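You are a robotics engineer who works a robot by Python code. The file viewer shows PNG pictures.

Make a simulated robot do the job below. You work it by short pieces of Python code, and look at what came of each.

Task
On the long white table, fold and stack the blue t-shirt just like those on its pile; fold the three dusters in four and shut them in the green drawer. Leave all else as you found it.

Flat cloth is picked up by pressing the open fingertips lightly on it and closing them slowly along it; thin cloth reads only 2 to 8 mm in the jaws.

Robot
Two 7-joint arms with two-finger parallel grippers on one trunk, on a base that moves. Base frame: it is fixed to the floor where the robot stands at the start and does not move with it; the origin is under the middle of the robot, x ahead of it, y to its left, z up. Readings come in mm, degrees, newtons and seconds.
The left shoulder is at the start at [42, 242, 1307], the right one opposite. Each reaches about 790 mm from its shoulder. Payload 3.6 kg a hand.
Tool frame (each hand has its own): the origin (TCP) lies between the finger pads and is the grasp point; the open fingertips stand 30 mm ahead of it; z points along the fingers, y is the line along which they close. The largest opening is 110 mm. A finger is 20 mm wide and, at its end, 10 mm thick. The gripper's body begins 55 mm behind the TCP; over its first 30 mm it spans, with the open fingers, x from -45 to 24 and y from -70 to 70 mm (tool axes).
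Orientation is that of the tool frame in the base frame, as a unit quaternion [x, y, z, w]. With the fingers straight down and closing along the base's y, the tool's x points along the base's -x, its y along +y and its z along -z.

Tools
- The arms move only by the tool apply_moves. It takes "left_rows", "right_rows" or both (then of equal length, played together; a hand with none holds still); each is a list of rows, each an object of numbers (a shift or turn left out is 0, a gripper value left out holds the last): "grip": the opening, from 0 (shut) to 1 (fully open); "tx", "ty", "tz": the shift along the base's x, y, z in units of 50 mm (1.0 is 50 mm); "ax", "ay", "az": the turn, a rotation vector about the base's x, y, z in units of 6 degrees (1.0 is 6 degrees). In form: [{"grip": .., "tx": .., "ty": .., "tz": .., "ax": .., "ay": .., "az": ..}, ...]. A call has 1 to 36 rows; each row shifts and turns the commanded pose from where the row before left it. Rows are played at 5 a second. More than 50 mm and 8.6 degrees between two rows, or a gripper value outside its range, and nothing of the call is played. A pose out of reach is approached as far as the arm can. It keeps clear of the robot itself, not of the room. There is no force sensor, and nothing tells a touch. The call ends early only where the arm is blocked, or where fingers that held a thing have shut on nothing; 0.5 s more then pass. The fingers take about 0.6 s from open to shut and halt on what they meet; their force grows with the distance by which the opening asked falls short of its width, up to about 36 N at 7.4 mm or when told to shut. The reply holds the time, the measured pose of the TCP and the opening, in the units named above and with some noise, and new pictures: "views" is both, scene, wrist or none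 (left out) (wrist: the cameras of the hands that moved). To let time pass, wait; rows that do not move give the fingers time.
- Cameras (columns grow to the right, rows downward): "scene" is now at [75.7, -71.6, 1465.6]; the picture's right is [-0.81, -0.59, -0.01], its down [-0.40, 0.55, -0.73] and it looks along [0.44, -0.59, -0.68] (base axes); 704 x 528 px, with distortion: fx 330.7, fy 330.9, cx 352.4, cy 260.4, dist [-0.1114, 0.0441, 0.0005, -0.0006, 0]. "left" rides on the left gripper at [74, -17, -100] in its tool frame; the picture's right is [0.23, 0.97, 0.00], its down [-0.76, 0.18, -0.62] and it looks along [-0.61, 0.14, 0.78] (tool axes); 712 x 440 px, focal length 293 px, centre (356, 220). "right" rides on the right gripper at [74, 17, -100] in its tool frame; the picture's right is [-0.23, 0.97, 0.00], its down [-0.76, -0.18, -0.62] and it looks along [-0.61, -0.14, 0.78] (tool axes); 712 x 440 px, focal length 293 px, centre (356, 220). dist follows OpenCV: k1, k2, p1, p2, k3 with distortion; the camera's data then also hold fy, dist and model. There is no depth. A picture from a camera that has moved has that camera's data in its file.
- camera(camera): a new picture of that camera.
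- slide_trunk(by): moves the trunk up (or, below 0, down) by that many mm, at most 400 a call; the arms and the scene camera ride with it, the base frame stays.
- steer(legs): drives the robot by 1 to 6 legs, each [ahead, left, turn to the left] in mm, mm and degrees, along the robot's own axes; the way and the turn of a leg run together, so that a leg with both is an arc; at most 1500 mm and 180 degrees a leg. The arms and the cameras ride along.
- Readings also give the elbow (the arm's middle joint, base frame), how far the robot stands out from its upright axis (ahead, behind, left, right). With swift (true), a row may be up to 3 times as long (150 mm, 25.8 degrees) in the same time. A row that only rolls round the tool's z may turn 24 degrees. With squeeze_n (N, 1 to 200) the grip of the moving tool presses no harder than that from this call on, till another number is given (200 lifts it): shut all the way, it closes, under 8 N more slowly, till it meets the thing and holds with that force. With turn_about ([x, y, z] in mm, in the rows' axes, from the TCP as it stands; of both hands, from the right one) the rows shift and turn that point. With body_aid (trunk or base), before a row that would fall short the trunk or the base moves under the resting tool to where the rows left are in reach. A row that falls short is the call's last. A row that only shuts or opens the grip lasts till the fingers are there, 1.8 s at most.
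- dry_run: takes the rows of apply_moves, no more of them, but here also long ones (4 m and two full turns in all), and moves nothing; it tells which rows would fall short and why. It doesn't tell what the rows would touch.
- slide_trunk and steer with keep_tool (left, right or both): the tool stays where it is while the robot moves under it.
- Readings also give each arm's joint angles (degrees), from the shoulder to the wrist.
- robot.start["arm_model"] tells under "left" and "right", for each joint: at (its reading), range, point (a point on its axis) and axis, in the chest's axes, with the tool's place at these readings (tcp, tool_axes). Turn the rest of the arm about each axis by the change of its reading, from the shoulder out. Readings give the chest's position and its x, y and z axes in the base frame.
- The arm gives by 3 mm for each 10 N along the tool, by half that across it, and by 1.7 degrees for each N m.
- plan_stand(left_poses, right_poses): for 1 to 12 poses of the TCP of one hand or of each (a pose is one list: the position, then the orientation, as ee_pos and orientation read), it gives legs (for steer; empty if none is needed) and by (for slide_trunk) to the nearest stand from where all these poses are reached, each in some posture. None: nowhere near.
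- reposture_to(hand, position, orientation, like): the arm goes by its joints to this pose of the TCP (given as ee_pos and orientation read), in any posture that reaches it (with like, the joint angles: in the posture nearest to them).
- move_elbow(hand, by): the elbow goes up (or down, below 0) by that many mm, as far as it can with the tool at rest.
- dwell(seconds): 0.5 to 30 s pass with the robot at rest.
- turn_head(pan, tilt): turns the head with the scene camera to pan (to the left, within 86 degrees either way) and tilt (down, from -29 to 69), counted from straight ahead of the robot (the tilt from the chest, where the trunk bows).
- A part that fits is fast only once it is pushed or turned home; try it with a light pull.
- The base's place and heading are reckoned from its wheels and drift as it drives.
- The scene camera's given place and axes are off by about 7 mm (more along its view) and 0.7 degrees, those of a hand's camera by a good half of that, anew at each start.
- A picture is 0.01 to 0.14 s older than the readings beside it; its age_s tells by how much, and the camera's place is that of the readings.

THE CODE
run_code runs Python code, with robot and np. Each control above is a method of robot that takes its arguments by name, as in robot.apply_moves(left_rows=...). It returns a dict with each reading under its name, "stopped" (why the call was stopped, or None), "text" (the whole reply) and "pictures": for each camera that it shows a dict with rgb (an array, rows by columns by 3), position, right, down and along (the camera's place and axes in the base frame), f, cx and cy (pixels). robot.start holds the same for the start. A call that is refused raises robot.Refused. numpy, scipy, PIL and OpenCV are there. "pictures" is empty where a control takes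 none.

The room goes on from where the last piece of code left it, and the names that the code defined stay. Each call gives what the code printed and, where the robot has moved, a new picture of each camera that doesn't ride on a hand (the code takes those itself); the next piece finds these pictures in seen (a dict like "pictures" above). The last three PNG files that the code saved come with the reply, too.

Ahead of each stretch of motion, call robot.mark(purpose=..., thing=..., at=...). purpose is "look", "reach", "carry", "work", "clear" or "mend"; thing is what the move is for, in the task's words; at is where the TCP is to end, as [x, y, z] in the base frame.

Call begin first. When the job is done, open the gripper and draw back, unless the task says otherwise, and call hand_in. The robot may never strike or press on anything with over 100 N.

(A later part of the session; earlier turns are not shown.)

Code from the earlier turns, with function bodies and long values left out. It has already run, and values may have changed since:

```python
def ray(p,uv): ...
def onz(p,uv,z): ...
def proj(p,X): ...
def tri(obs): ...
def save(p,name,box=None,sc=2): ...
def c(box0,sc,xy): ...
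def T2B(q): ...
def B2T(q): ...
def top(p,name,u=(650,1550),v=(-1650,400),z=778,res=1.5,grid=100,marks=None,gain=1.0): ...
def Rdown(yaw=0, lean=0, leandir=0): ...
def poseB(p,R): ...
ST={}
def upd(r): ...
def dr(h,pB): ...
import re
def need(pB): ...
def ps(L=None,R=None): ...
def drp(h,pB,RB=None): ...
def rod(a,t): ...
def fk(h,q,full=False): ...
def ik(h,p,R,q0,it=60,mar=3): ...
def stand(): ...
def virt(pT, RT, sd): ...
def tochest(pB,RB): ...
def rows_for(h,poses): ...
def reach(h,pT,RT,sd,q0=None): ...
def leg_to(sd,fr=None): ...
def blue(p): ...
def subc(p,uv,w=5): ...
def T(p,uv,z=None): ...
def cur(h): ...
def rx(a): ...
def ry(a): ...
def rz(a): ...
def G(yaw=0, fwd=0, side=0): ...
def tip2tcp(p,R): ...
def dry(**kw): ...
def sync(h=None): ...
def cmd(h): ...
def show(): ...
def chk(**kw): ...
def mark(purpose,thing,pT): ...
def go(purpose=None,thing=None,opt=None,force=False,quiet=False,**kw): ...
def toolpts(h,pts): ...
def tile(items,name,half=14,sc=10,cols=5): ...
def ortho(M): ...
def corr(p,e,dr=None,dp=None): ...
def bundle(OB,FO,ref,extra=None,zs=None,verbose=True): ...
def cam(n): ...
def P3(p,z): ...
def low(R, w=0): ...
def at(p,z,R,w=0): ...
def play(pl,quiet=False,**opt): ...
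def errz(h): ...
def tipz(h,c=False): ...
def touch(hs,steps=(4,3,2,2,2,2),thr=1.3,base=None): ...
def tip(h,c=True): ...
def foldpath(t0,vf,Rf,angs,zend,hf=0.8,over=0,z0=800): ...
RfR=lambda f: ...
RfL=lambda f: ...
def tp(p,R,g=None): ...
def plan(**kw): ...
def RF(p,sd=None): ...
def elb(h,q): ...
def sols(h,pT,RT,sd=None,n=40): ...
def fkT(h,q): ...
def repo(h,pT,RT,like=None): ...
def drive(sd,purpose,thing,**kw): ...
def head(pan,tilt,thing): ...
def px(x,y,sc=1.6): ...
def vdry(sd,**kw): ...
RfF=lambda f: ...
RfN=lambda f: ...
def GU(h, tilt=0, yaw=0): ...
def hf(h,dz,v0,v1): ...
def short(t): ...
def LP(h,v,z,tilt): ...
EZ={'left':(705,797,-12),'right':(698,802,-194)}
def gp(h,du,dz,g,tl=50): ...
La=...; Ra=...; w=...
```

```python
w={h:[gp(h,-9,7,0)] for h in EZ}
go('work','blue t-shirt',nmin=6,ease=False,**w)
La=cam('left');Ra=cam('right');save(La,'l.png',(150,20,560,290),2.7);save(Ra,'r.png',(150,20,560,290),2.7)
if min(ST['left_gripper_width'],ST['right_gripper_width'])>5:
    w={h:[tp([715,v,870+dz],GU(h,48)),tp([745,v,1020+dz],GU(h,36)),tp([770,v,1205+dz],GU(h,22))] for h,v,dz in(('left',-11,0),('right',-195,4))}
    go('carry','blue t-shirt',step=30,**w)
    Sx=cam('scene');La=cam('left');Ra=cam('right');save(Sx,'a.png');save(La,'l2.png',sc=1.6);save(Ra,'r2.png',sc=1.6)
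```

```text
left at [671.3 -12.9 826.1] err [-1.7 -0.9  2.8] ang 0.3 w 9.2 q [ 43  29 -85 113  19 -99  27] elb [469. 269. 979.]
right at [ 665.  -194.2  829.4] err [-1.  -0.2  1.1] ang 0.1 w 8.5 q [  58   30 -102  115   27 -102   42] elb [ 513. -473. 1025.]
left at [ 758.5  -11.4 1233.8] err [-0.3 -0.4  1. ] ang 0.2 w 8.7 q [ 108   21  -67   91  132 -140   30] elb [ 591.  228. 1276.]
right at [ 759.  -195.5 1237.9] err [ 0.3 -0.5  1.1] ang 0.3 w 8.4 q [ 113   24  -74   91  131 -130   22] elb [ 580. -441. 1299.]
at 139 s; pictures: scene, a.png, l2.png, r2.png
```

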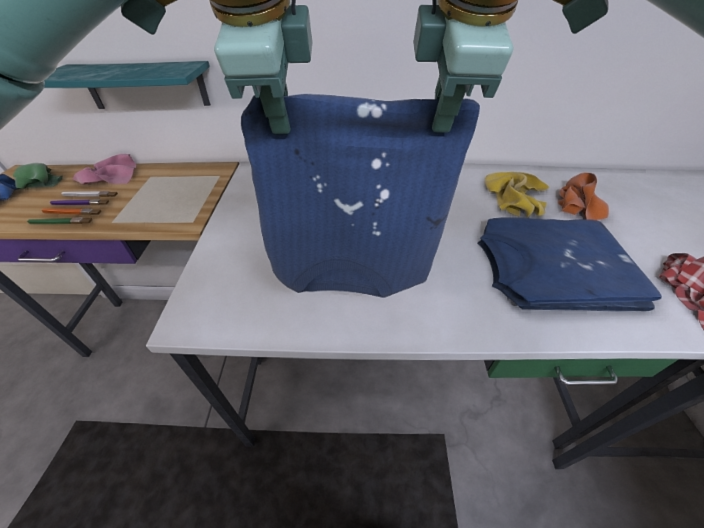

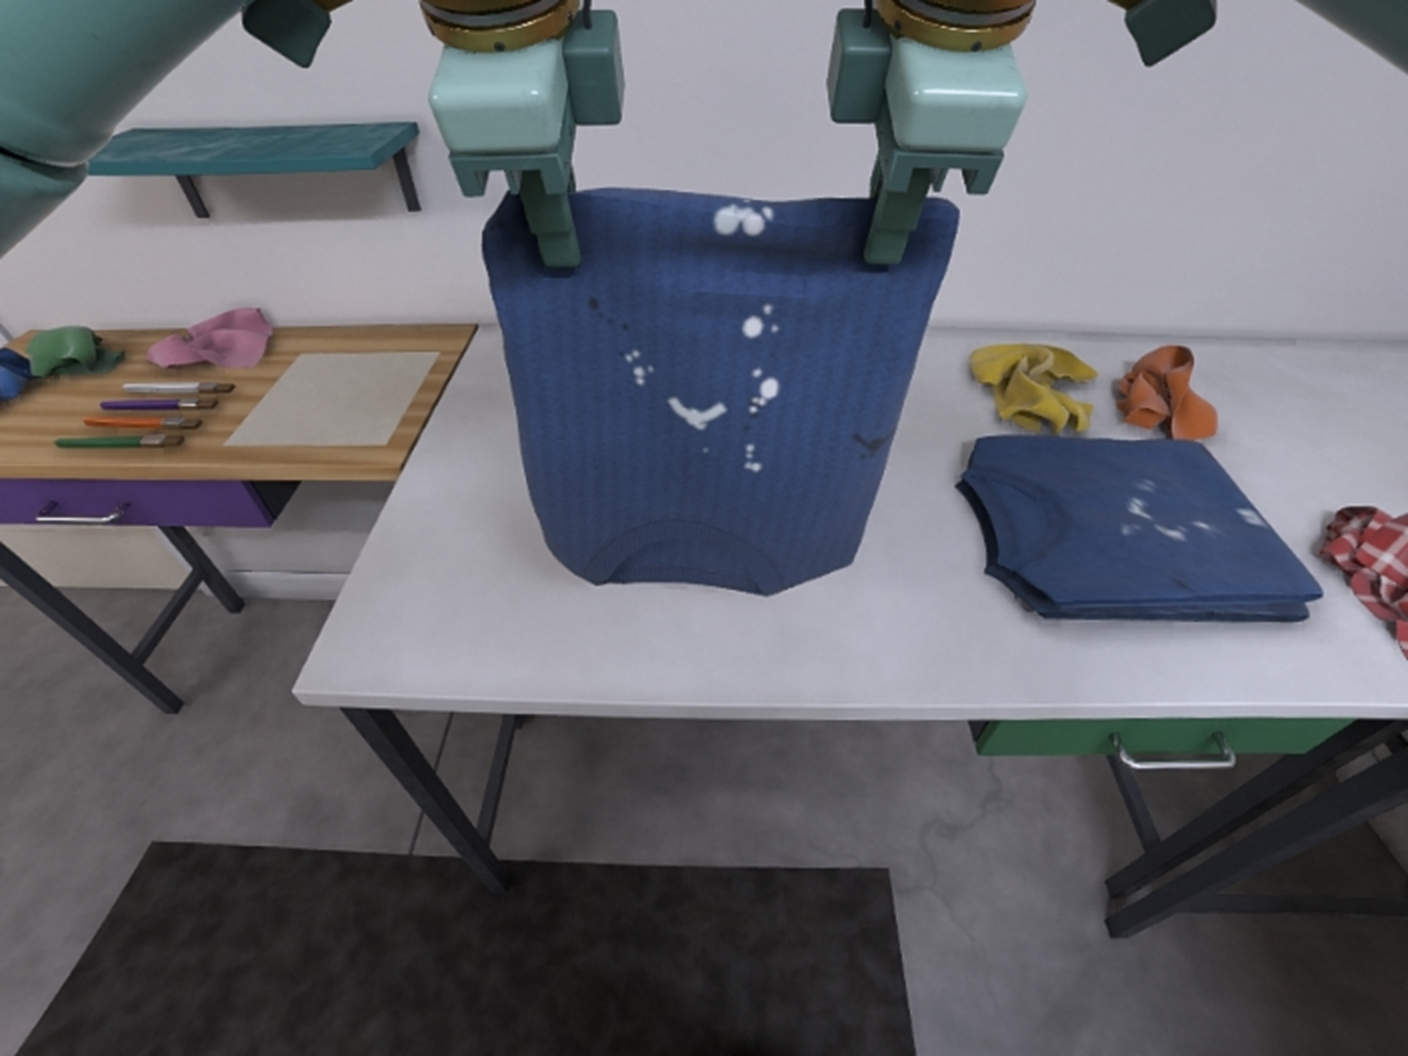

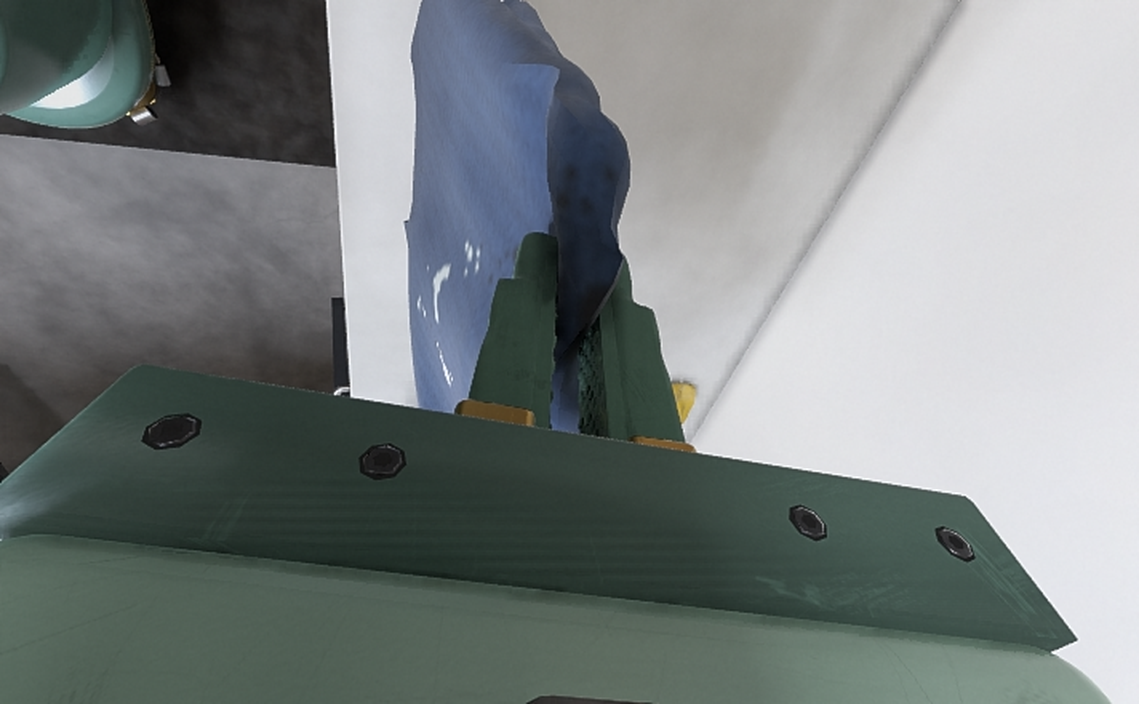

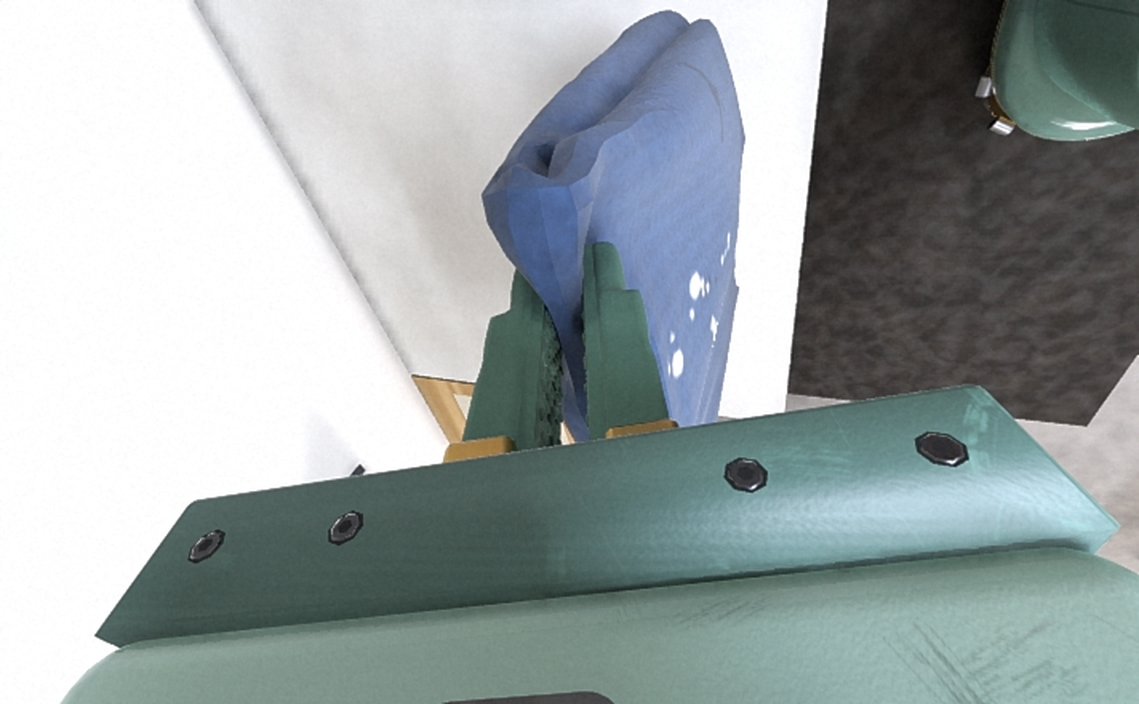

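```python
def onu(p,uv,u):
    r_=B2T(ray(p,uv)[0]);c_=B2T(np.array(p['position']));return c_+(u-c_[0])/r_[0]*r_
for nm,q in dict(apex=(720,197),tipL=(600,585),tipR=(768,596),edgeL=(484,235),edgeR=(958,210),midL=(520,440),midR=(890,440),shR=(853,562),shL=(548,545),fingL=(562,267),fingR=(882,263)).items():
    print(nm,onu(Sx,px(*q,2),768),onu(Sx,px(*q,2),790))
print('collar tips tri',B2T(tri([(Sx,px(768,596,2)),(Ra,px(744,138))])[0]),B2T(tri([(Sx,px(600,585,2)),(Ra,px(738,287))])[0]))
SH=Sx
top(Sx,'a.png',u=(700,1150),v=(-850,-350),z=835,res=0.5,gain=1.4,grid=50)
print(ps([poseB(*LP('left',-745,855,-40)[:2])],[poseB(*LP('right',-745,855,-40)[:2])]))
print(ps([poseB(*LP('left',-745,855,-25)[:2])],[poseB(*LP('right',-745,855,-25)[:2])]))
```

```text
apex [ 768.  -102.6 1236.6] [ 790.  -102.8 1229.2]
tipL [768.    2.2 897.3] [790.    8.1 870.3]
tipR [ 768.  -151.4  883.1] [ 790.  -154.5  855.2]
edgeL [ 768.    34.5 1216.5] [ 790.    42.3 1208. ]
edgeR [ 768.  -237.4 1232.1] [ 790.  -245.4 1224.4]
midL [ 768.    42.3 1064.4] [ 790.    50.5 1047. ]
midR [ 768.  -228.9 1066.1] [ 790.  -236.5 1048.8]
shR [ 768.  -222.6  931.2] [ 790.  -229.8  906.1]
shL [768.   40.8 950.6] [790.   48.9 926.6]
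fingL [ 768.    -8.6 1196.1] [ 790.    -3.3 1186.3]
fingR [ 768.  -199.3 1199.5] [ 790.  -205.1 1190. ]
collar tips tri [ 749.4 -143.8  912.2] [757.    0.1 912.3]
(array([ 526., -550.]), -60, -100.0)
(array([ 526., -550.]), -60, -100.0)
at 144 s; pictures: scene, a.png
```

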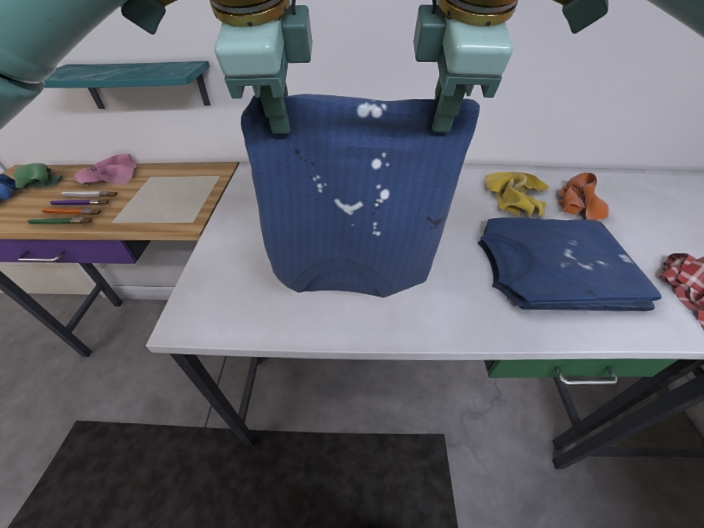

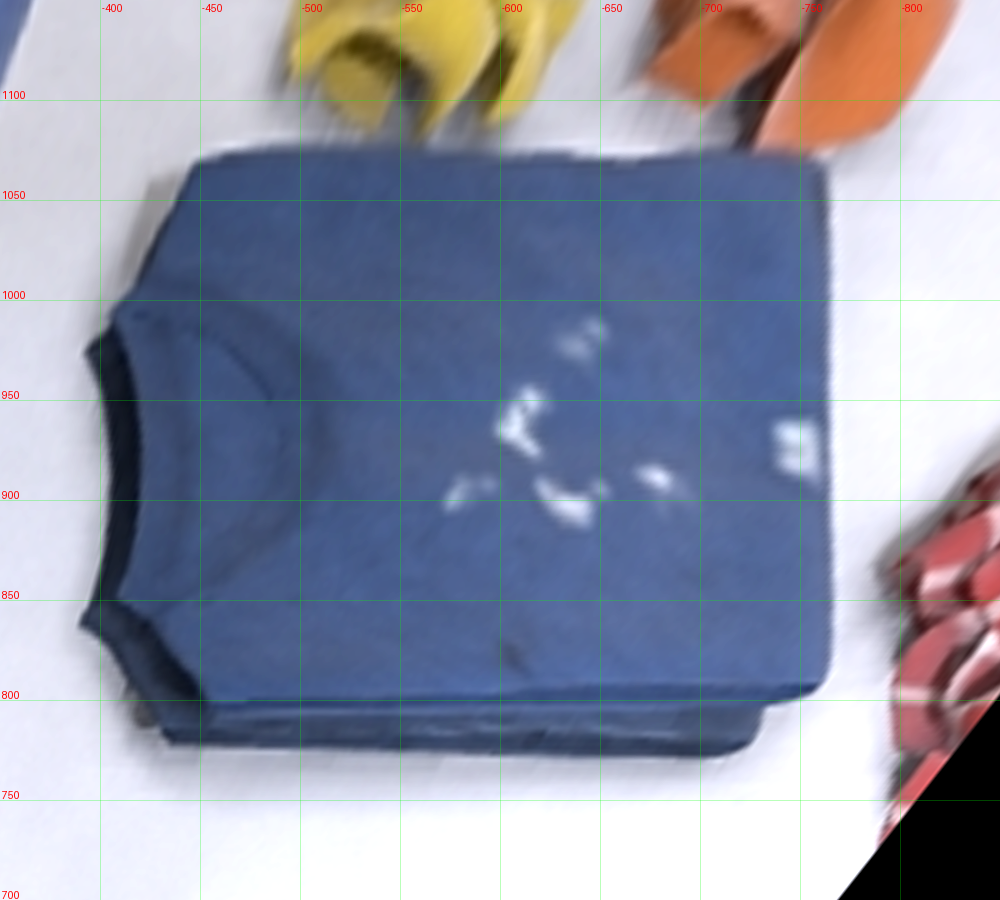

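```python
YW=-87.5;PU=933.5
def pair(c_,yaw,tilt,half=92.,dzr=4.,g=None):
    o={}
    for h,sg in(('left',1),('right',-1)):
        o[h]=tp(np.array(c_,float)+rz(yaw).apply([0,sg*half,0])+[0,0,dzr if h=='right' else 0],GU(h,tilt,yaw),g)
    return o
def pw(*L): return {h:[x[h] for x in L] for h in('left','right')}
sd1=np.array([560,-170,-60.]);sd0=stand()
rel=rz(-sd1[2]).apply(np.array([PU,-415,1205])-np.r_[sd1[:2],0]);c0=RF(rel);print(rel,c0)
if go('carry','blue t-shirt',step=30,astep=5,**pw(pair(c0,YW-sd1[2]+sd0[2],18))):
    Sx=drive(sd1,'carry','blue t-shirt')
    Sx=head(10,50,'pile of t-shirts');show()
    La=cam('left');Ra=cam('right');save(Sx,'a.png');save(La,'l.png',sc=1.6);save(Ra,'r.png',sc=1.6)
```

```text
[ 398.9  201.  1205. ] [ 627.6  101.1 1205. ]
left at [ 661.7  187.6 1234.2] err [-0.5  0.8  0.7] ang 0.1 w 8.5 q [ 106   62  -60  113  153 -136  -12] elb [ 464.  406. 1250.]
right at [ 576.3   24.  1238.1] err [-0.3  0.1  0.6] ang 0.3 w 8.2 q [ 139  -14  -89   80  157 -120   71] elb [ 517. -238. 1407.]
['stands out: [470.0, 310.0, 580.0, 310.0]'] None stand [ 560.6 -162.   -58.9]
left at [1027.2 -382.  1234.3] err [ 0.6 -0.7 -0.3] ang 0.0 w 8.5 q [ 106   62  -60  113  153 -136  -12] elb [1110. -100. 1250.]
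right at [ 843.2 -394.3 1238. ] err [ 0.4 -0.4 -0.3] ang 0.1 w 8.2 q [ 139  -14  -89   80  157 -120   71] elb [ 588. -480. 1406.]
at 153 s; pictures: scene, a.png, l.png, r.png
```

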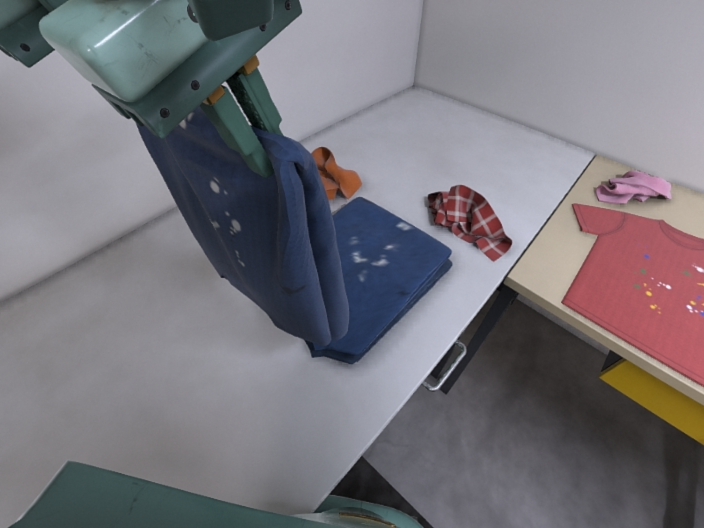

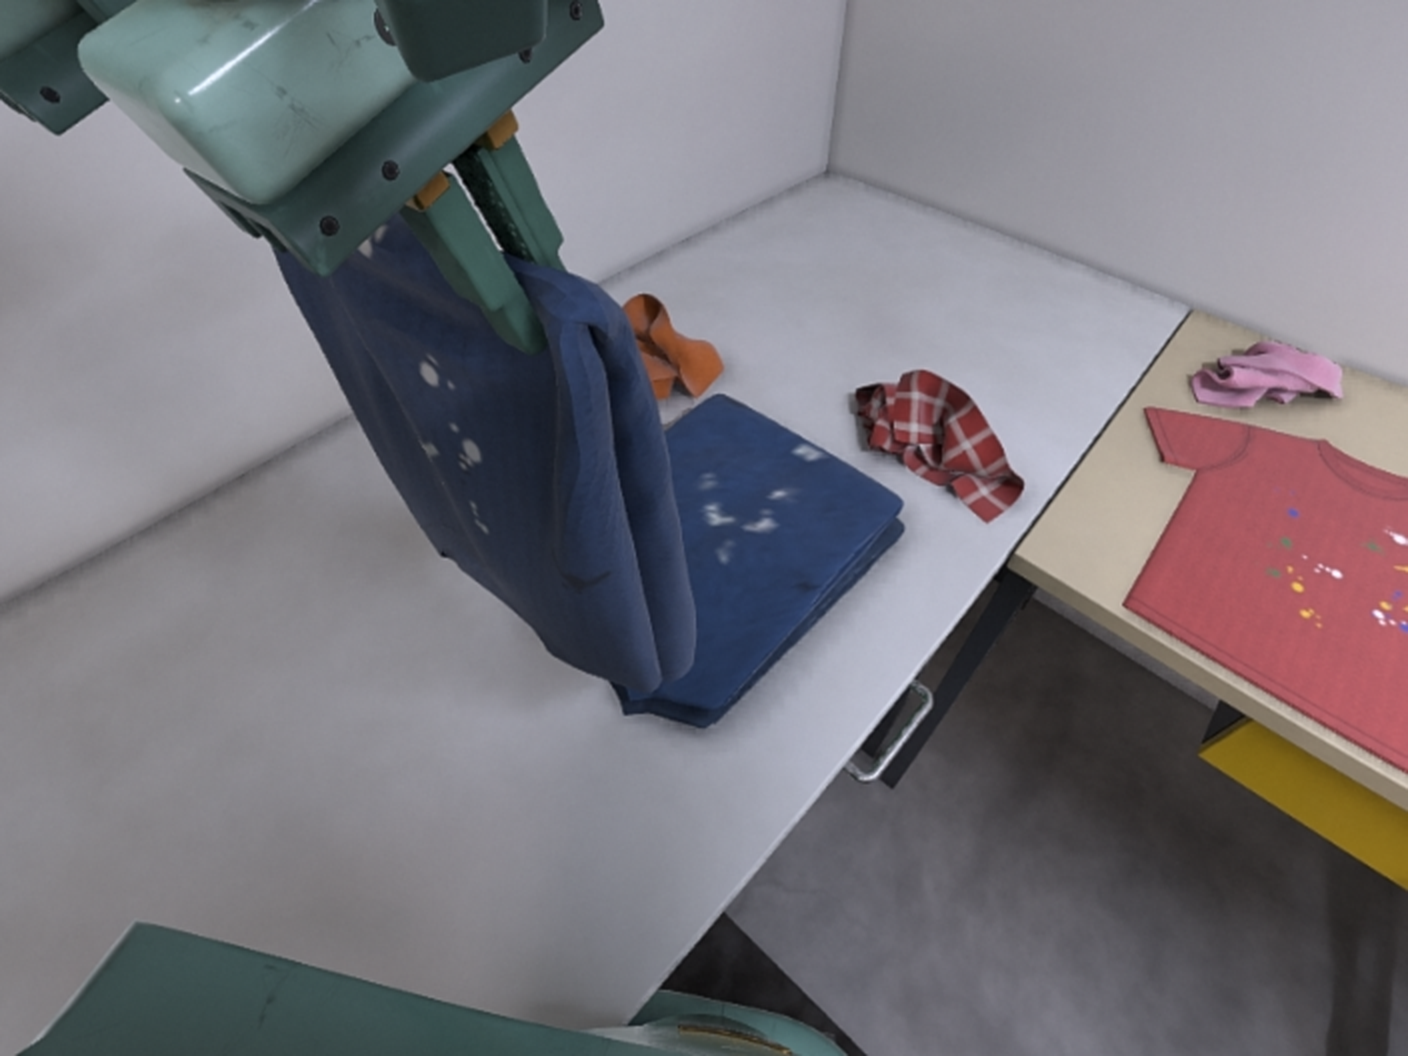

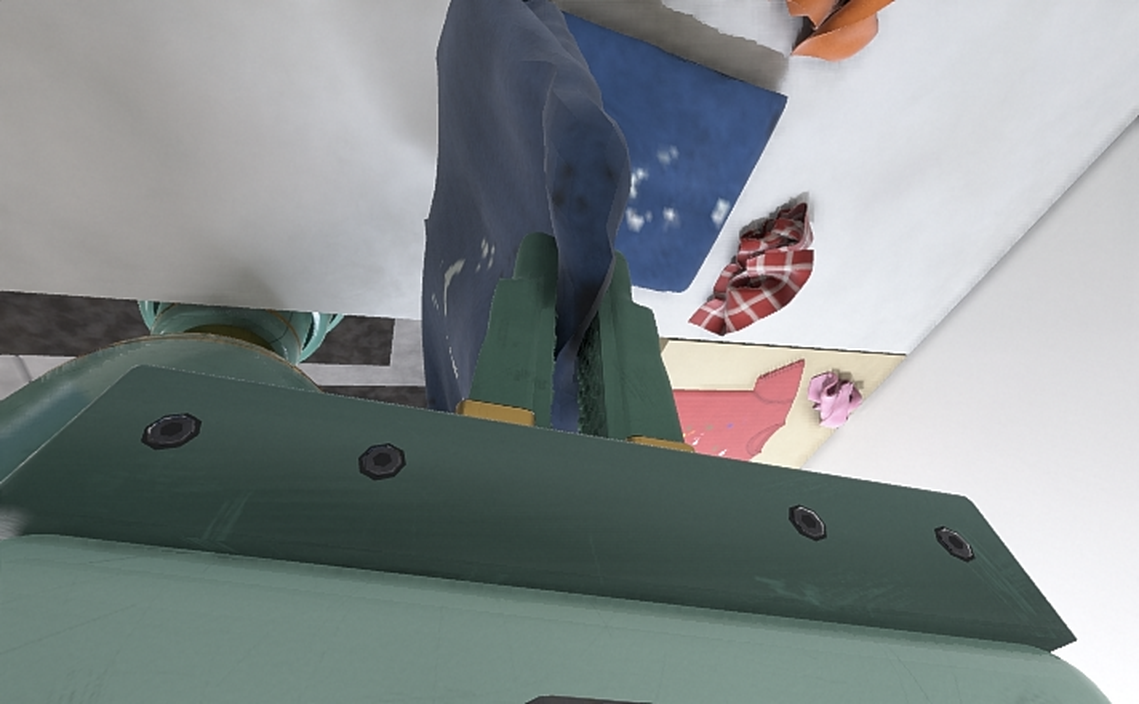

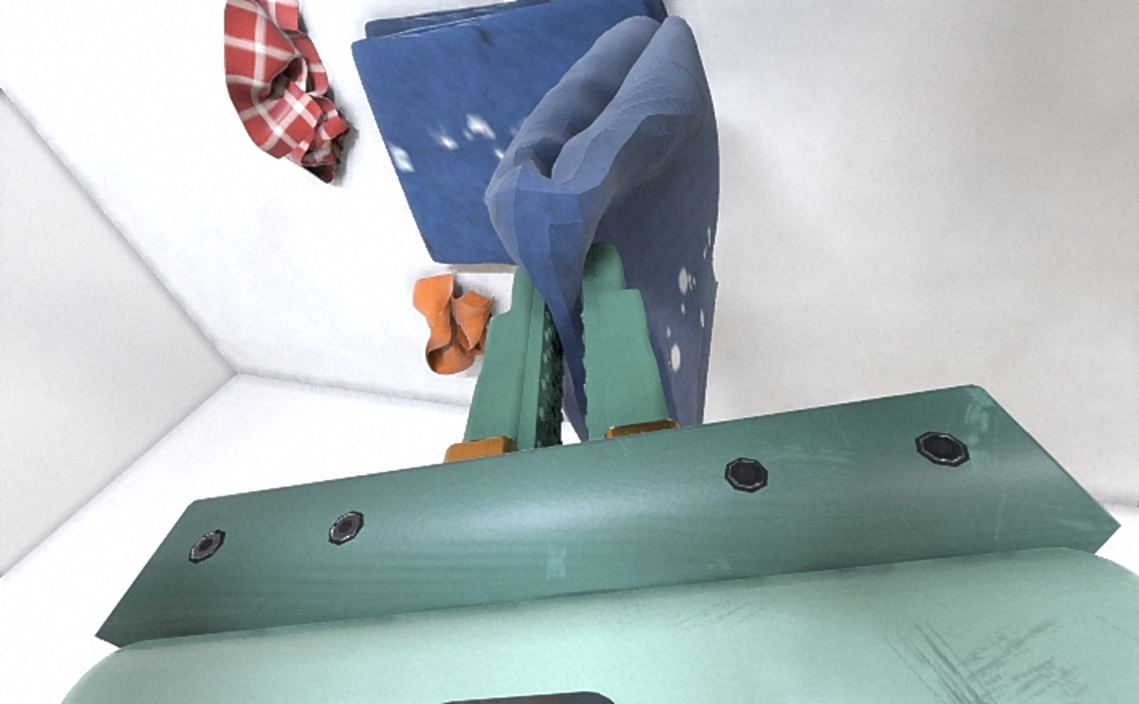

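```python
for nm,ob in dict(label=[(Sx,px(807,452,2)),(La,px(720,210)),(Ra,px(400,158))],spot=[(Sx,px(779,494,2)),(La,px(669,215)),(Ra,px(447,142))],near=[(Sx,px(902,503,2)),(La,px(686,289)),(Ra,px(353,44))],far=[(Sx,px(720,394,2)),(La,px(787,97)),(Ra,px(434,260))]).items():
    X,e=tri(ob);print(nm,B2T(X),e)
print('collar tips',B2T(tri([(Sx,px(441,555,2)),(Ra,px(716,283))])[0]),B2T(tri([(Sx,px(547,650,2)),(La,px(427,220))])[0]))
top(Sx,'a.png',u=(700,1150),v=(-900,-350),z=838,res=0.6,gain=1.4,grid=50)
top(Ra,'r.png',u=(700,1150),v=(-900,-350),z=842,res=0.6,gain=1.,grid=50)
top(La,'l.png',u=(700,1150),v=(-900,-350),z=838,res=0.6,gain=1.2,grid=50)
```

```text
label [ 927.  -772.1  819.9] [5.4, 1.5, 6.3]
spot [ 910.1 -694.7  824.3] [3.9, 1.3, 4.2]
near [ 803.2 -778.   821.2] [5.0, 4.0, 5.6]
far [1071.6 -782.5  820.6] [4.4, 1.8, 4.4]
collar tips [1033.1 -378.3  918.4] [ 900.3 -385.1  914.8]
at 153 s; pictures: a.png, r.png, l.png
```

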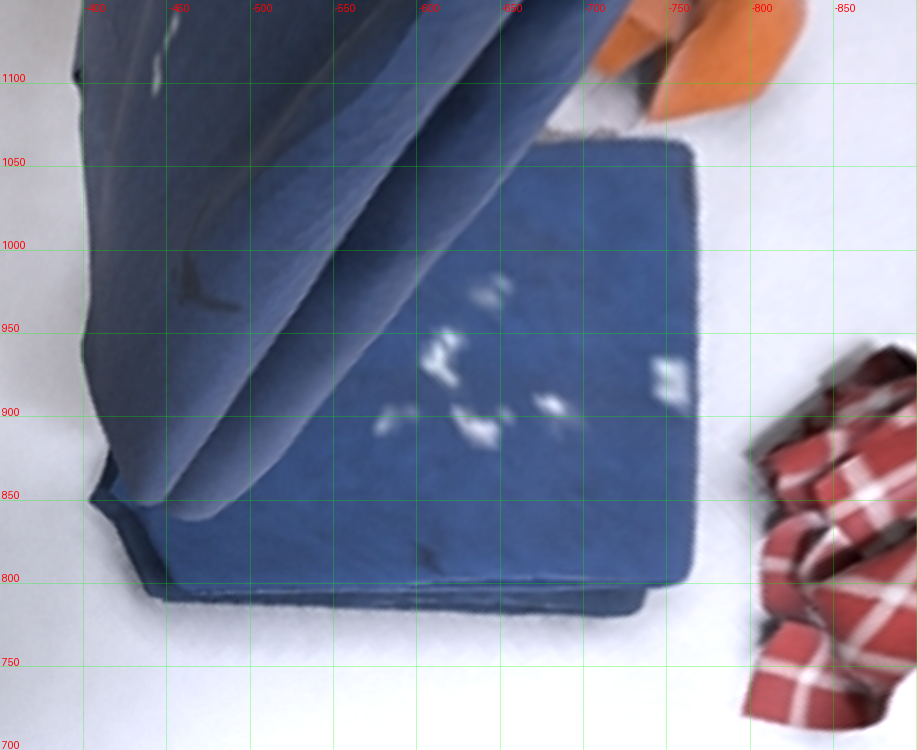

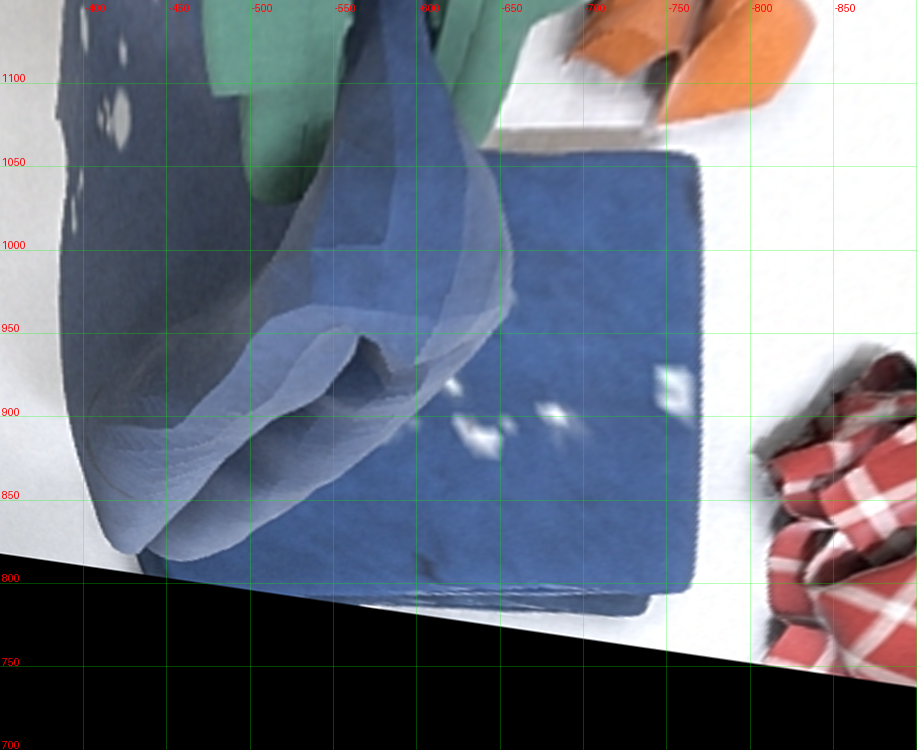

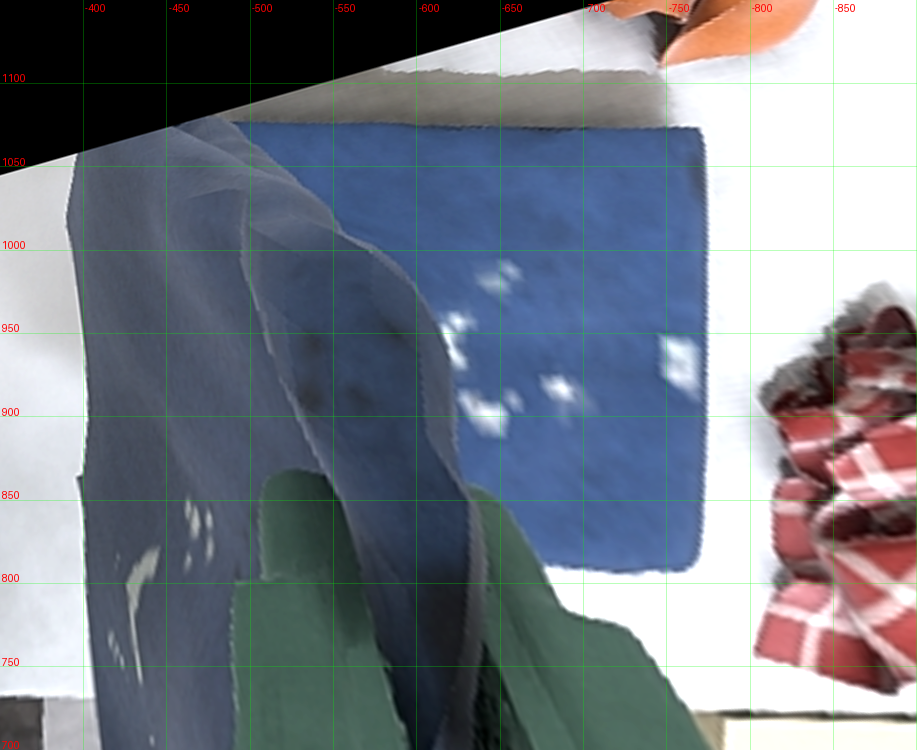

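```python
PU=932.
P=[(-422,1160,16),(-436,1122,14),(-478,1098,11),(-533,1046,6),(-600,982,0)]
w=pw(*[pair([PU,v,z],YW,t) for v,z,t in P])
if go('carry','blue t-shirt',step=24,**w):
    Sx=cam('scene');La=cam('left');Ra=cam('right');save(Sx,'a.png',(200,130,560,400),3.5);save(La,'l.png',sc=1.6);save(Ra,'r.png',sc=1.6)
    E=pair([PU,-735,855],YW,-40);M=pair([PU,-600,982],YW,0)
    print(ps([poseB(*E['left'][:2]),poseB(*M['left'][:2])],[poseB(*E['right'][:2]),poseB(*M['right'][:2])]))
    print(ps([poseB(*E['left'][:2])],[poseB(*E['right'][:2])]))
    for sd in [(550,-400,-62),(550,-430,-62),(560,-400,-68),(540,-440,-66)]:
        print(sd,short(vdry(np.array(sd,float),**pw(M,pair([PU,-680,905],YW,-20),E,pair([PU,-770,885],YW,-35)))))
```

```text
left at [1024.6 -596.4 1011.7] err [ 0.7 -0.5 -0.3] ang 0.5 w 8.4 q [  84   19  -63   60  112 -127  -38] elb [1019. -310. 1150.]
right at [ 840.4 -604.5 1015.6] err [ 0.3 -0.4 -0.4] ang 0.4 w 8.1 q [  98    5  -92   72  125 -107   39] elb [ 550. -612. 1211.]
(array([ 523., -535.]), -44, -100.0)
(array([ 523., -535.]), -59, -100.0)
(550, -400, -62) [('l', '3', 'the arm is stretched', '5.0')]
(550, -430, -62) ok
(560, -400, -68) [('r', '3', 'joint 2 at its end (1 ', '11.0')]
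(540, -440, -66) [('r', '1', 'joint 2 at its end (1 ', '22.0')]
at 157 s; pictures: scene, a.png, l.png, r.png
```

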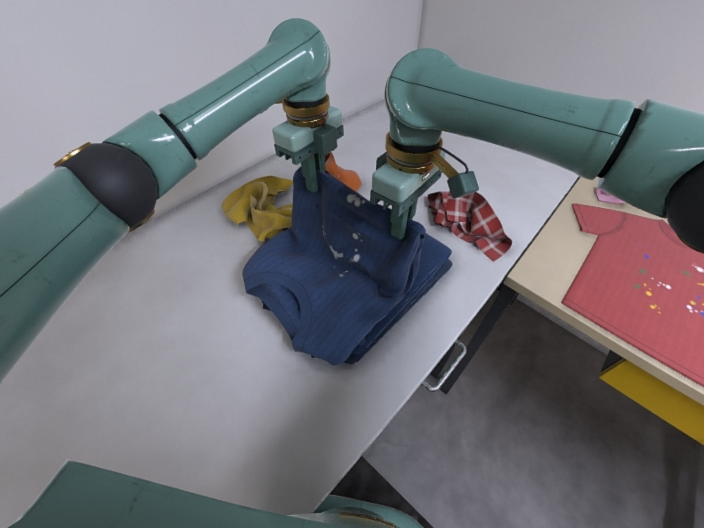

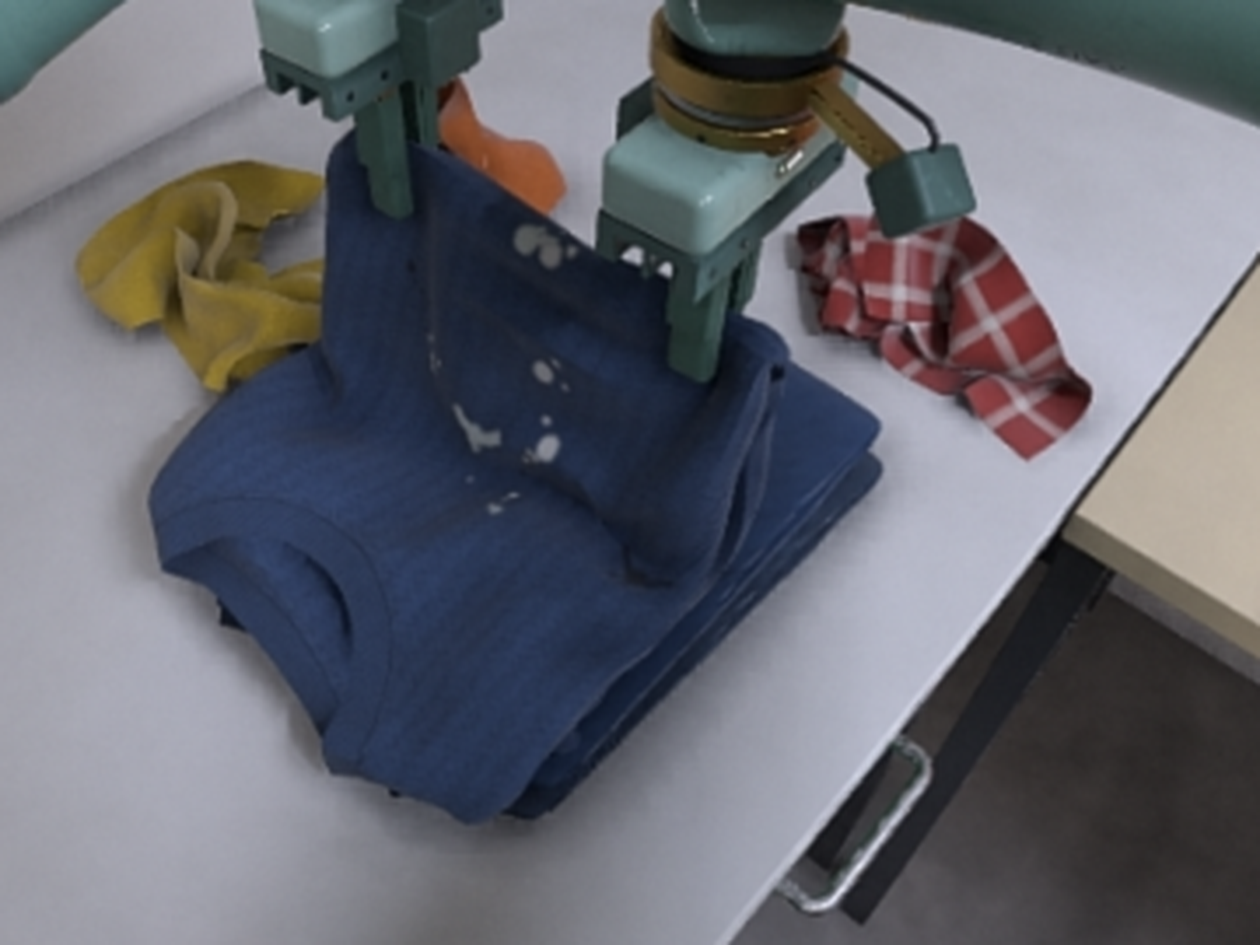

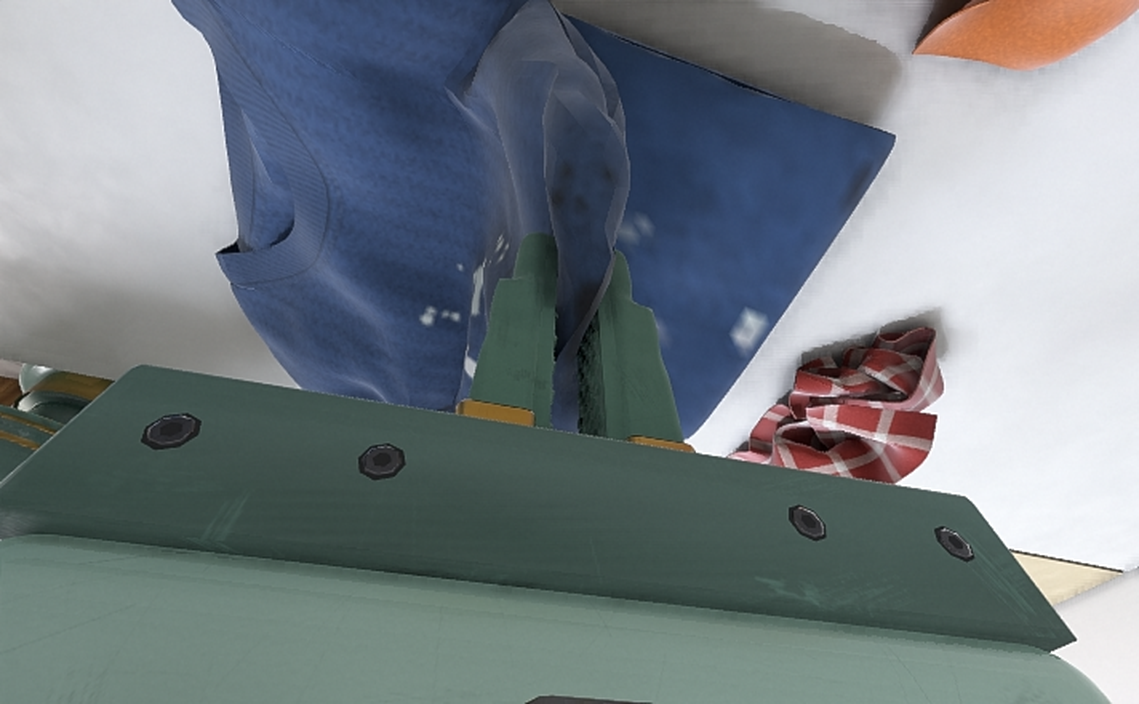

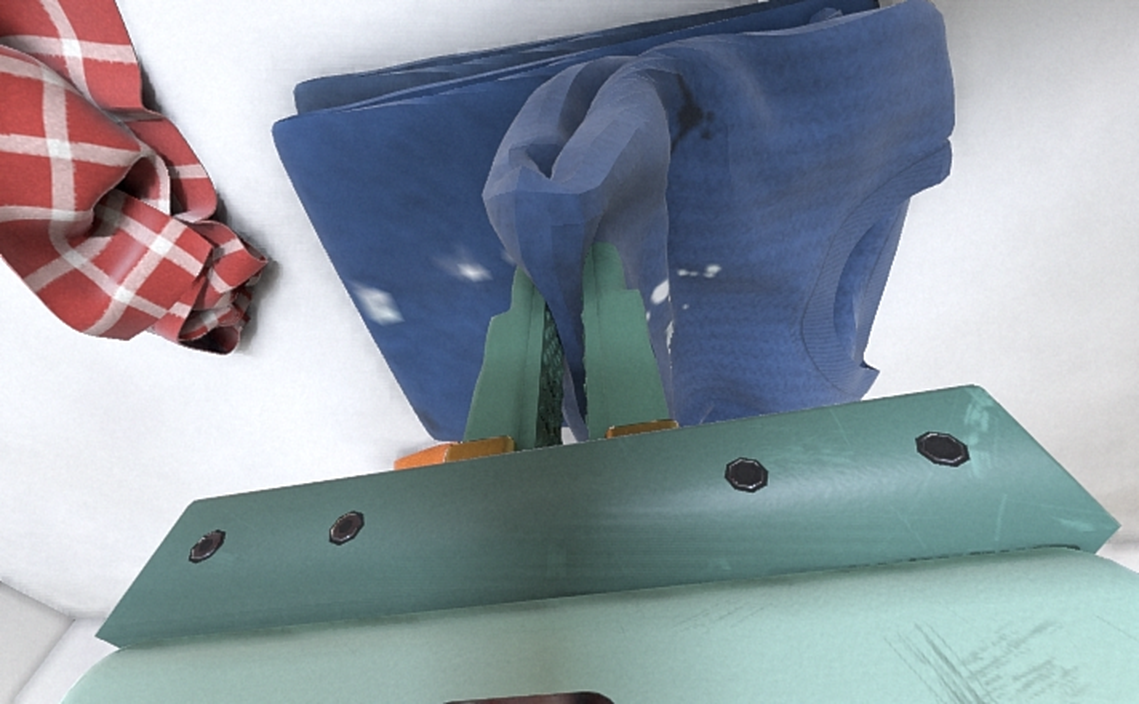

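```python
before={h:cur(h)[0] for h in('left','right')}
lg=leg_to((548,-432,-60));mark('carry','blue t-shirt',cur('right')[0])
r=upd(robot.steer(legs=[lg],keep_tool='both'));sync();print([l for l in r['text'].split('\n') if not re.match(r'(time|left_|right_|trunk travel|robot x|chest|head)',l)],r['stopped'],stand());show()
Sx=cam('scene');La=cam('left');Ra=cam('right');save(Sx,'a.png')
top(Ra,'r.png',u=(700,1150),v=(-900,-350),z=838,res=0.6,gain=1.,grid=50)
top(La,'l.png',u=(700,1150),v=(-900,-350),z=834,res=0.6,gain=1.2,grid=50)
```

```text
['stands out: [440.0, 320.0, 600.0, 320.0]'] None [ 546.9 -427.   -59.6]
left at [1024.7 -588.9 1012.7] err [0. 0. 0.] ang 0.0 w 8.4 q [  68   75  -59  126  125 -118  -29] elb [1093. -296. 1171.]
right at [ 840.1 -596.9 1015.9] err [0. 0. 0.] ang 0.0 w 8.1 q [106 -20 -97  88 128 -98  74] elb [ 632. -778. 1246.]
at 163 s; pictures: scene, a.png, r.png, l.png
```

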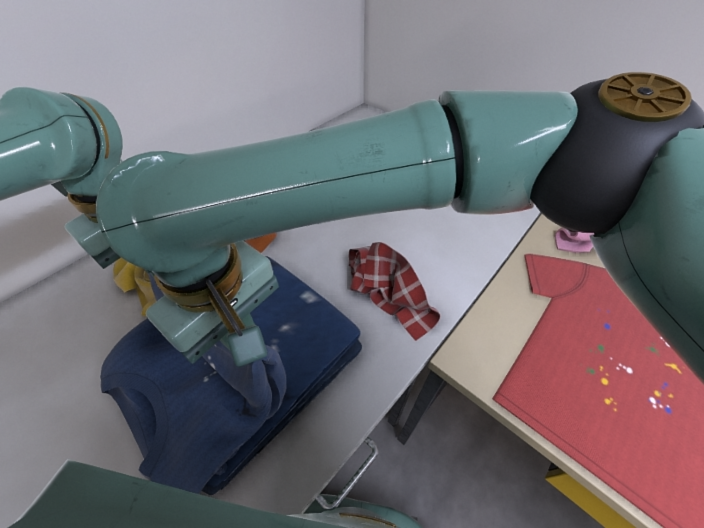

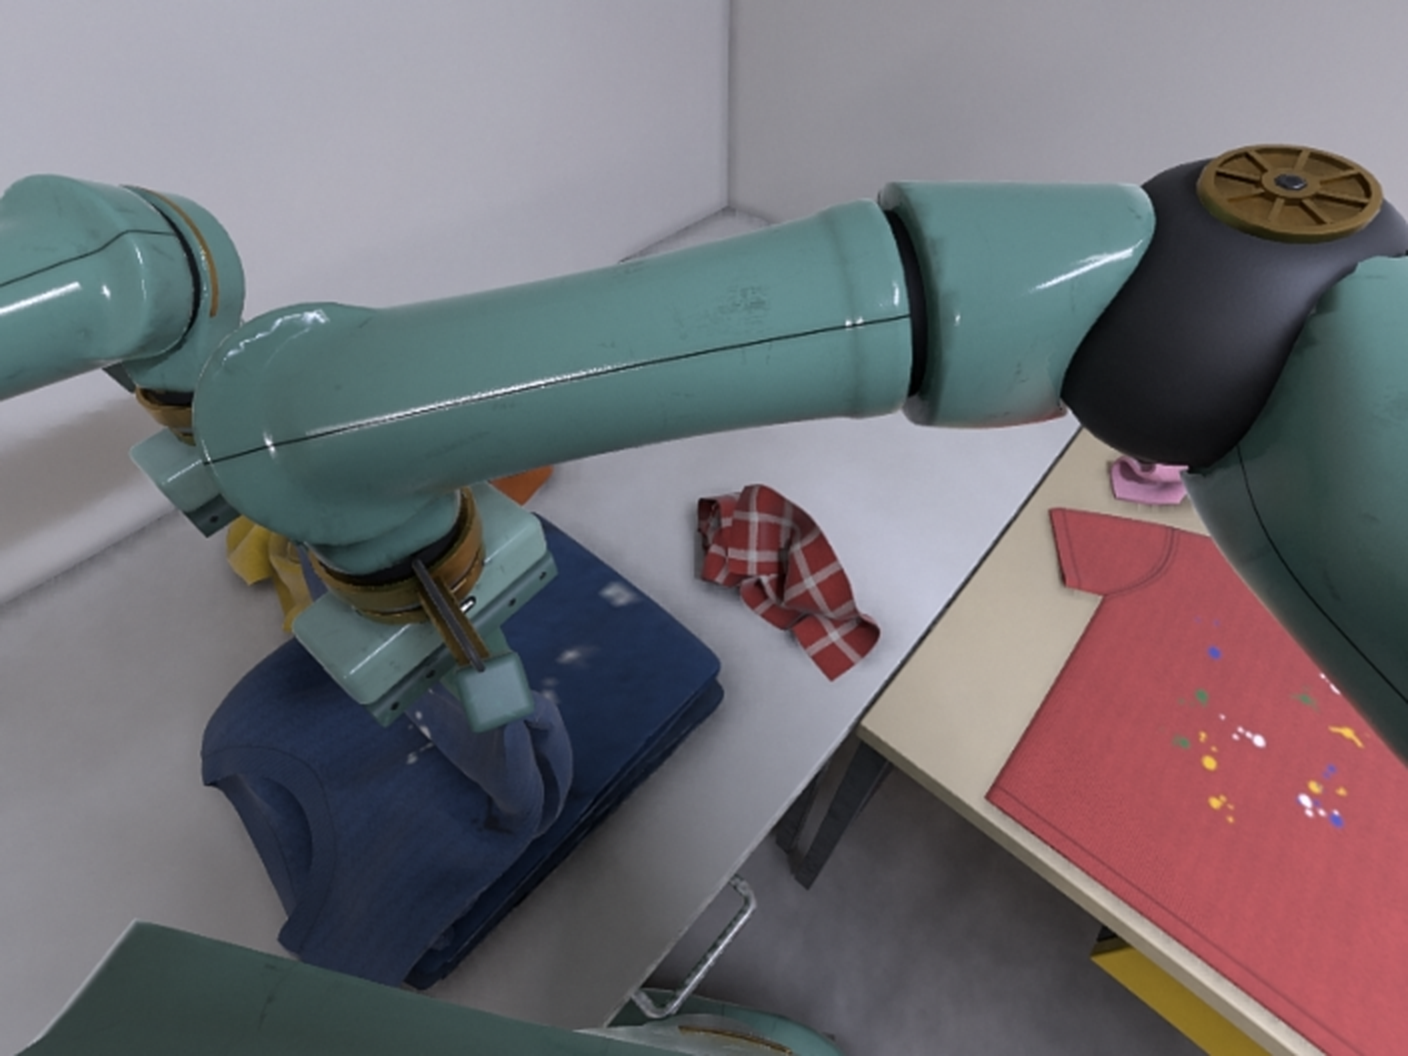

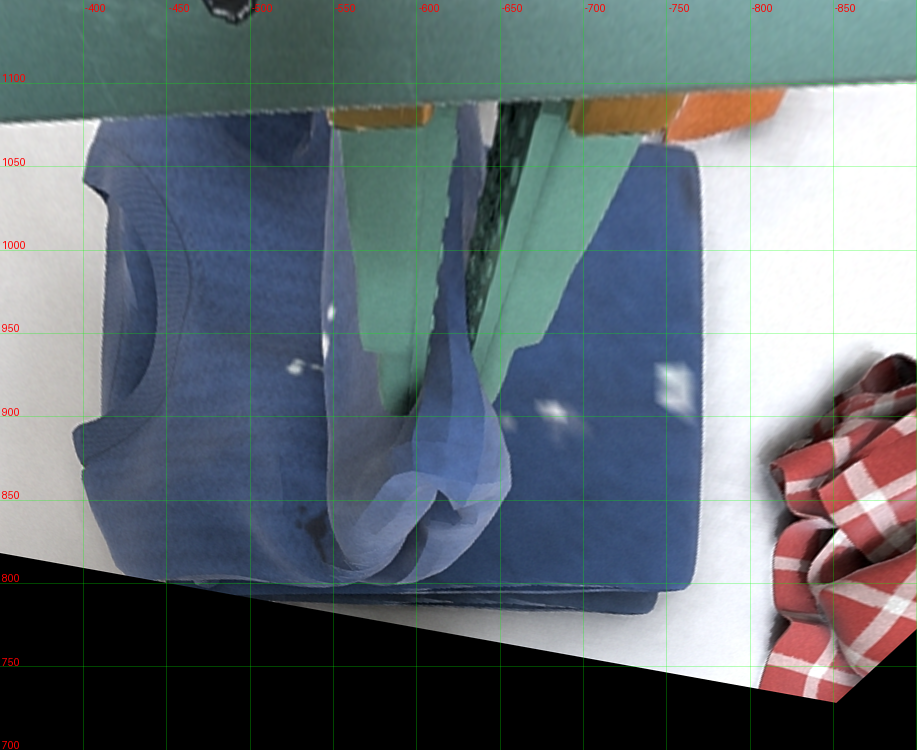

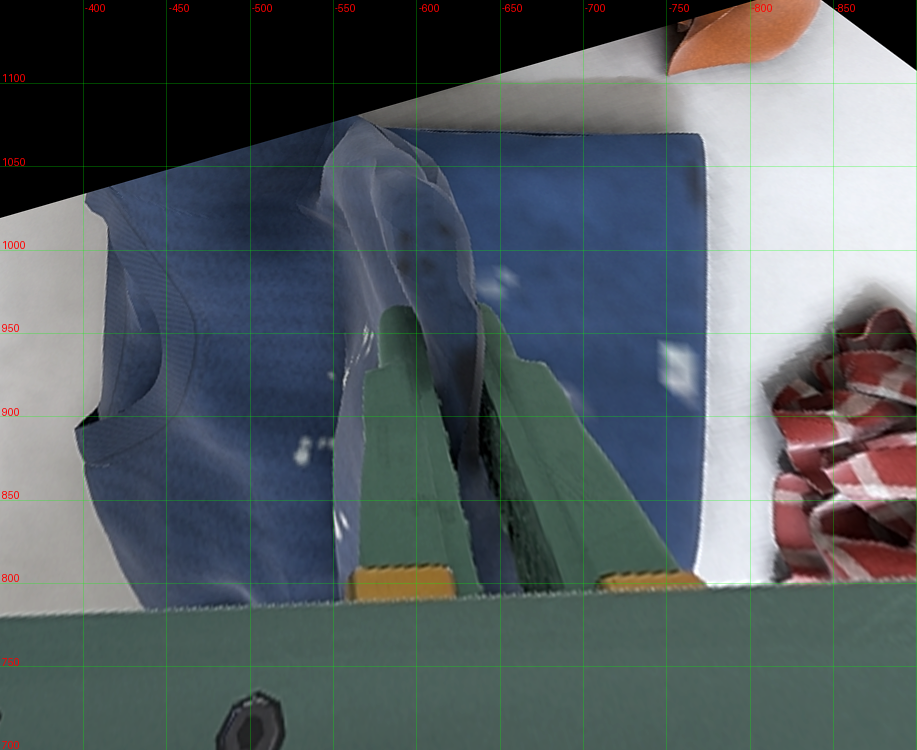

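```python
P=[(-645,945,-12),(-695,895,-28),(-728,862,-42)]
w=pw(*[pair([PU,v,z],YW,t) for v,z,t in P])
if go('carry','blue t-shirt',step=22,**w):
    Sx=cam('scene');La=cam('left');Ra=cam('right');save(Sx,'a.png',(60,200,460,528),3.2)
    save(La,'l.png',sc=1.6);save(Ra,'r.png',sc=1.6)
```

```text
left at [1025.7 -742.3  883.9] err [ 0.9  1.7 -0.4] ang 0.2 w 8.2 q [  80   14  -95   38  146 -149  -32] elb [ 982. -590. 1117.]
right at [ 842.2 -750.8  888.4] err [1.3 1.3 0.1] ang 0.4 w 7.9 q [  75   -7  -86   46  143 -105   21] elb [ 574. -816. 1093.]
at 167 s; pictures: scene, a.png, l.png, r.png
```

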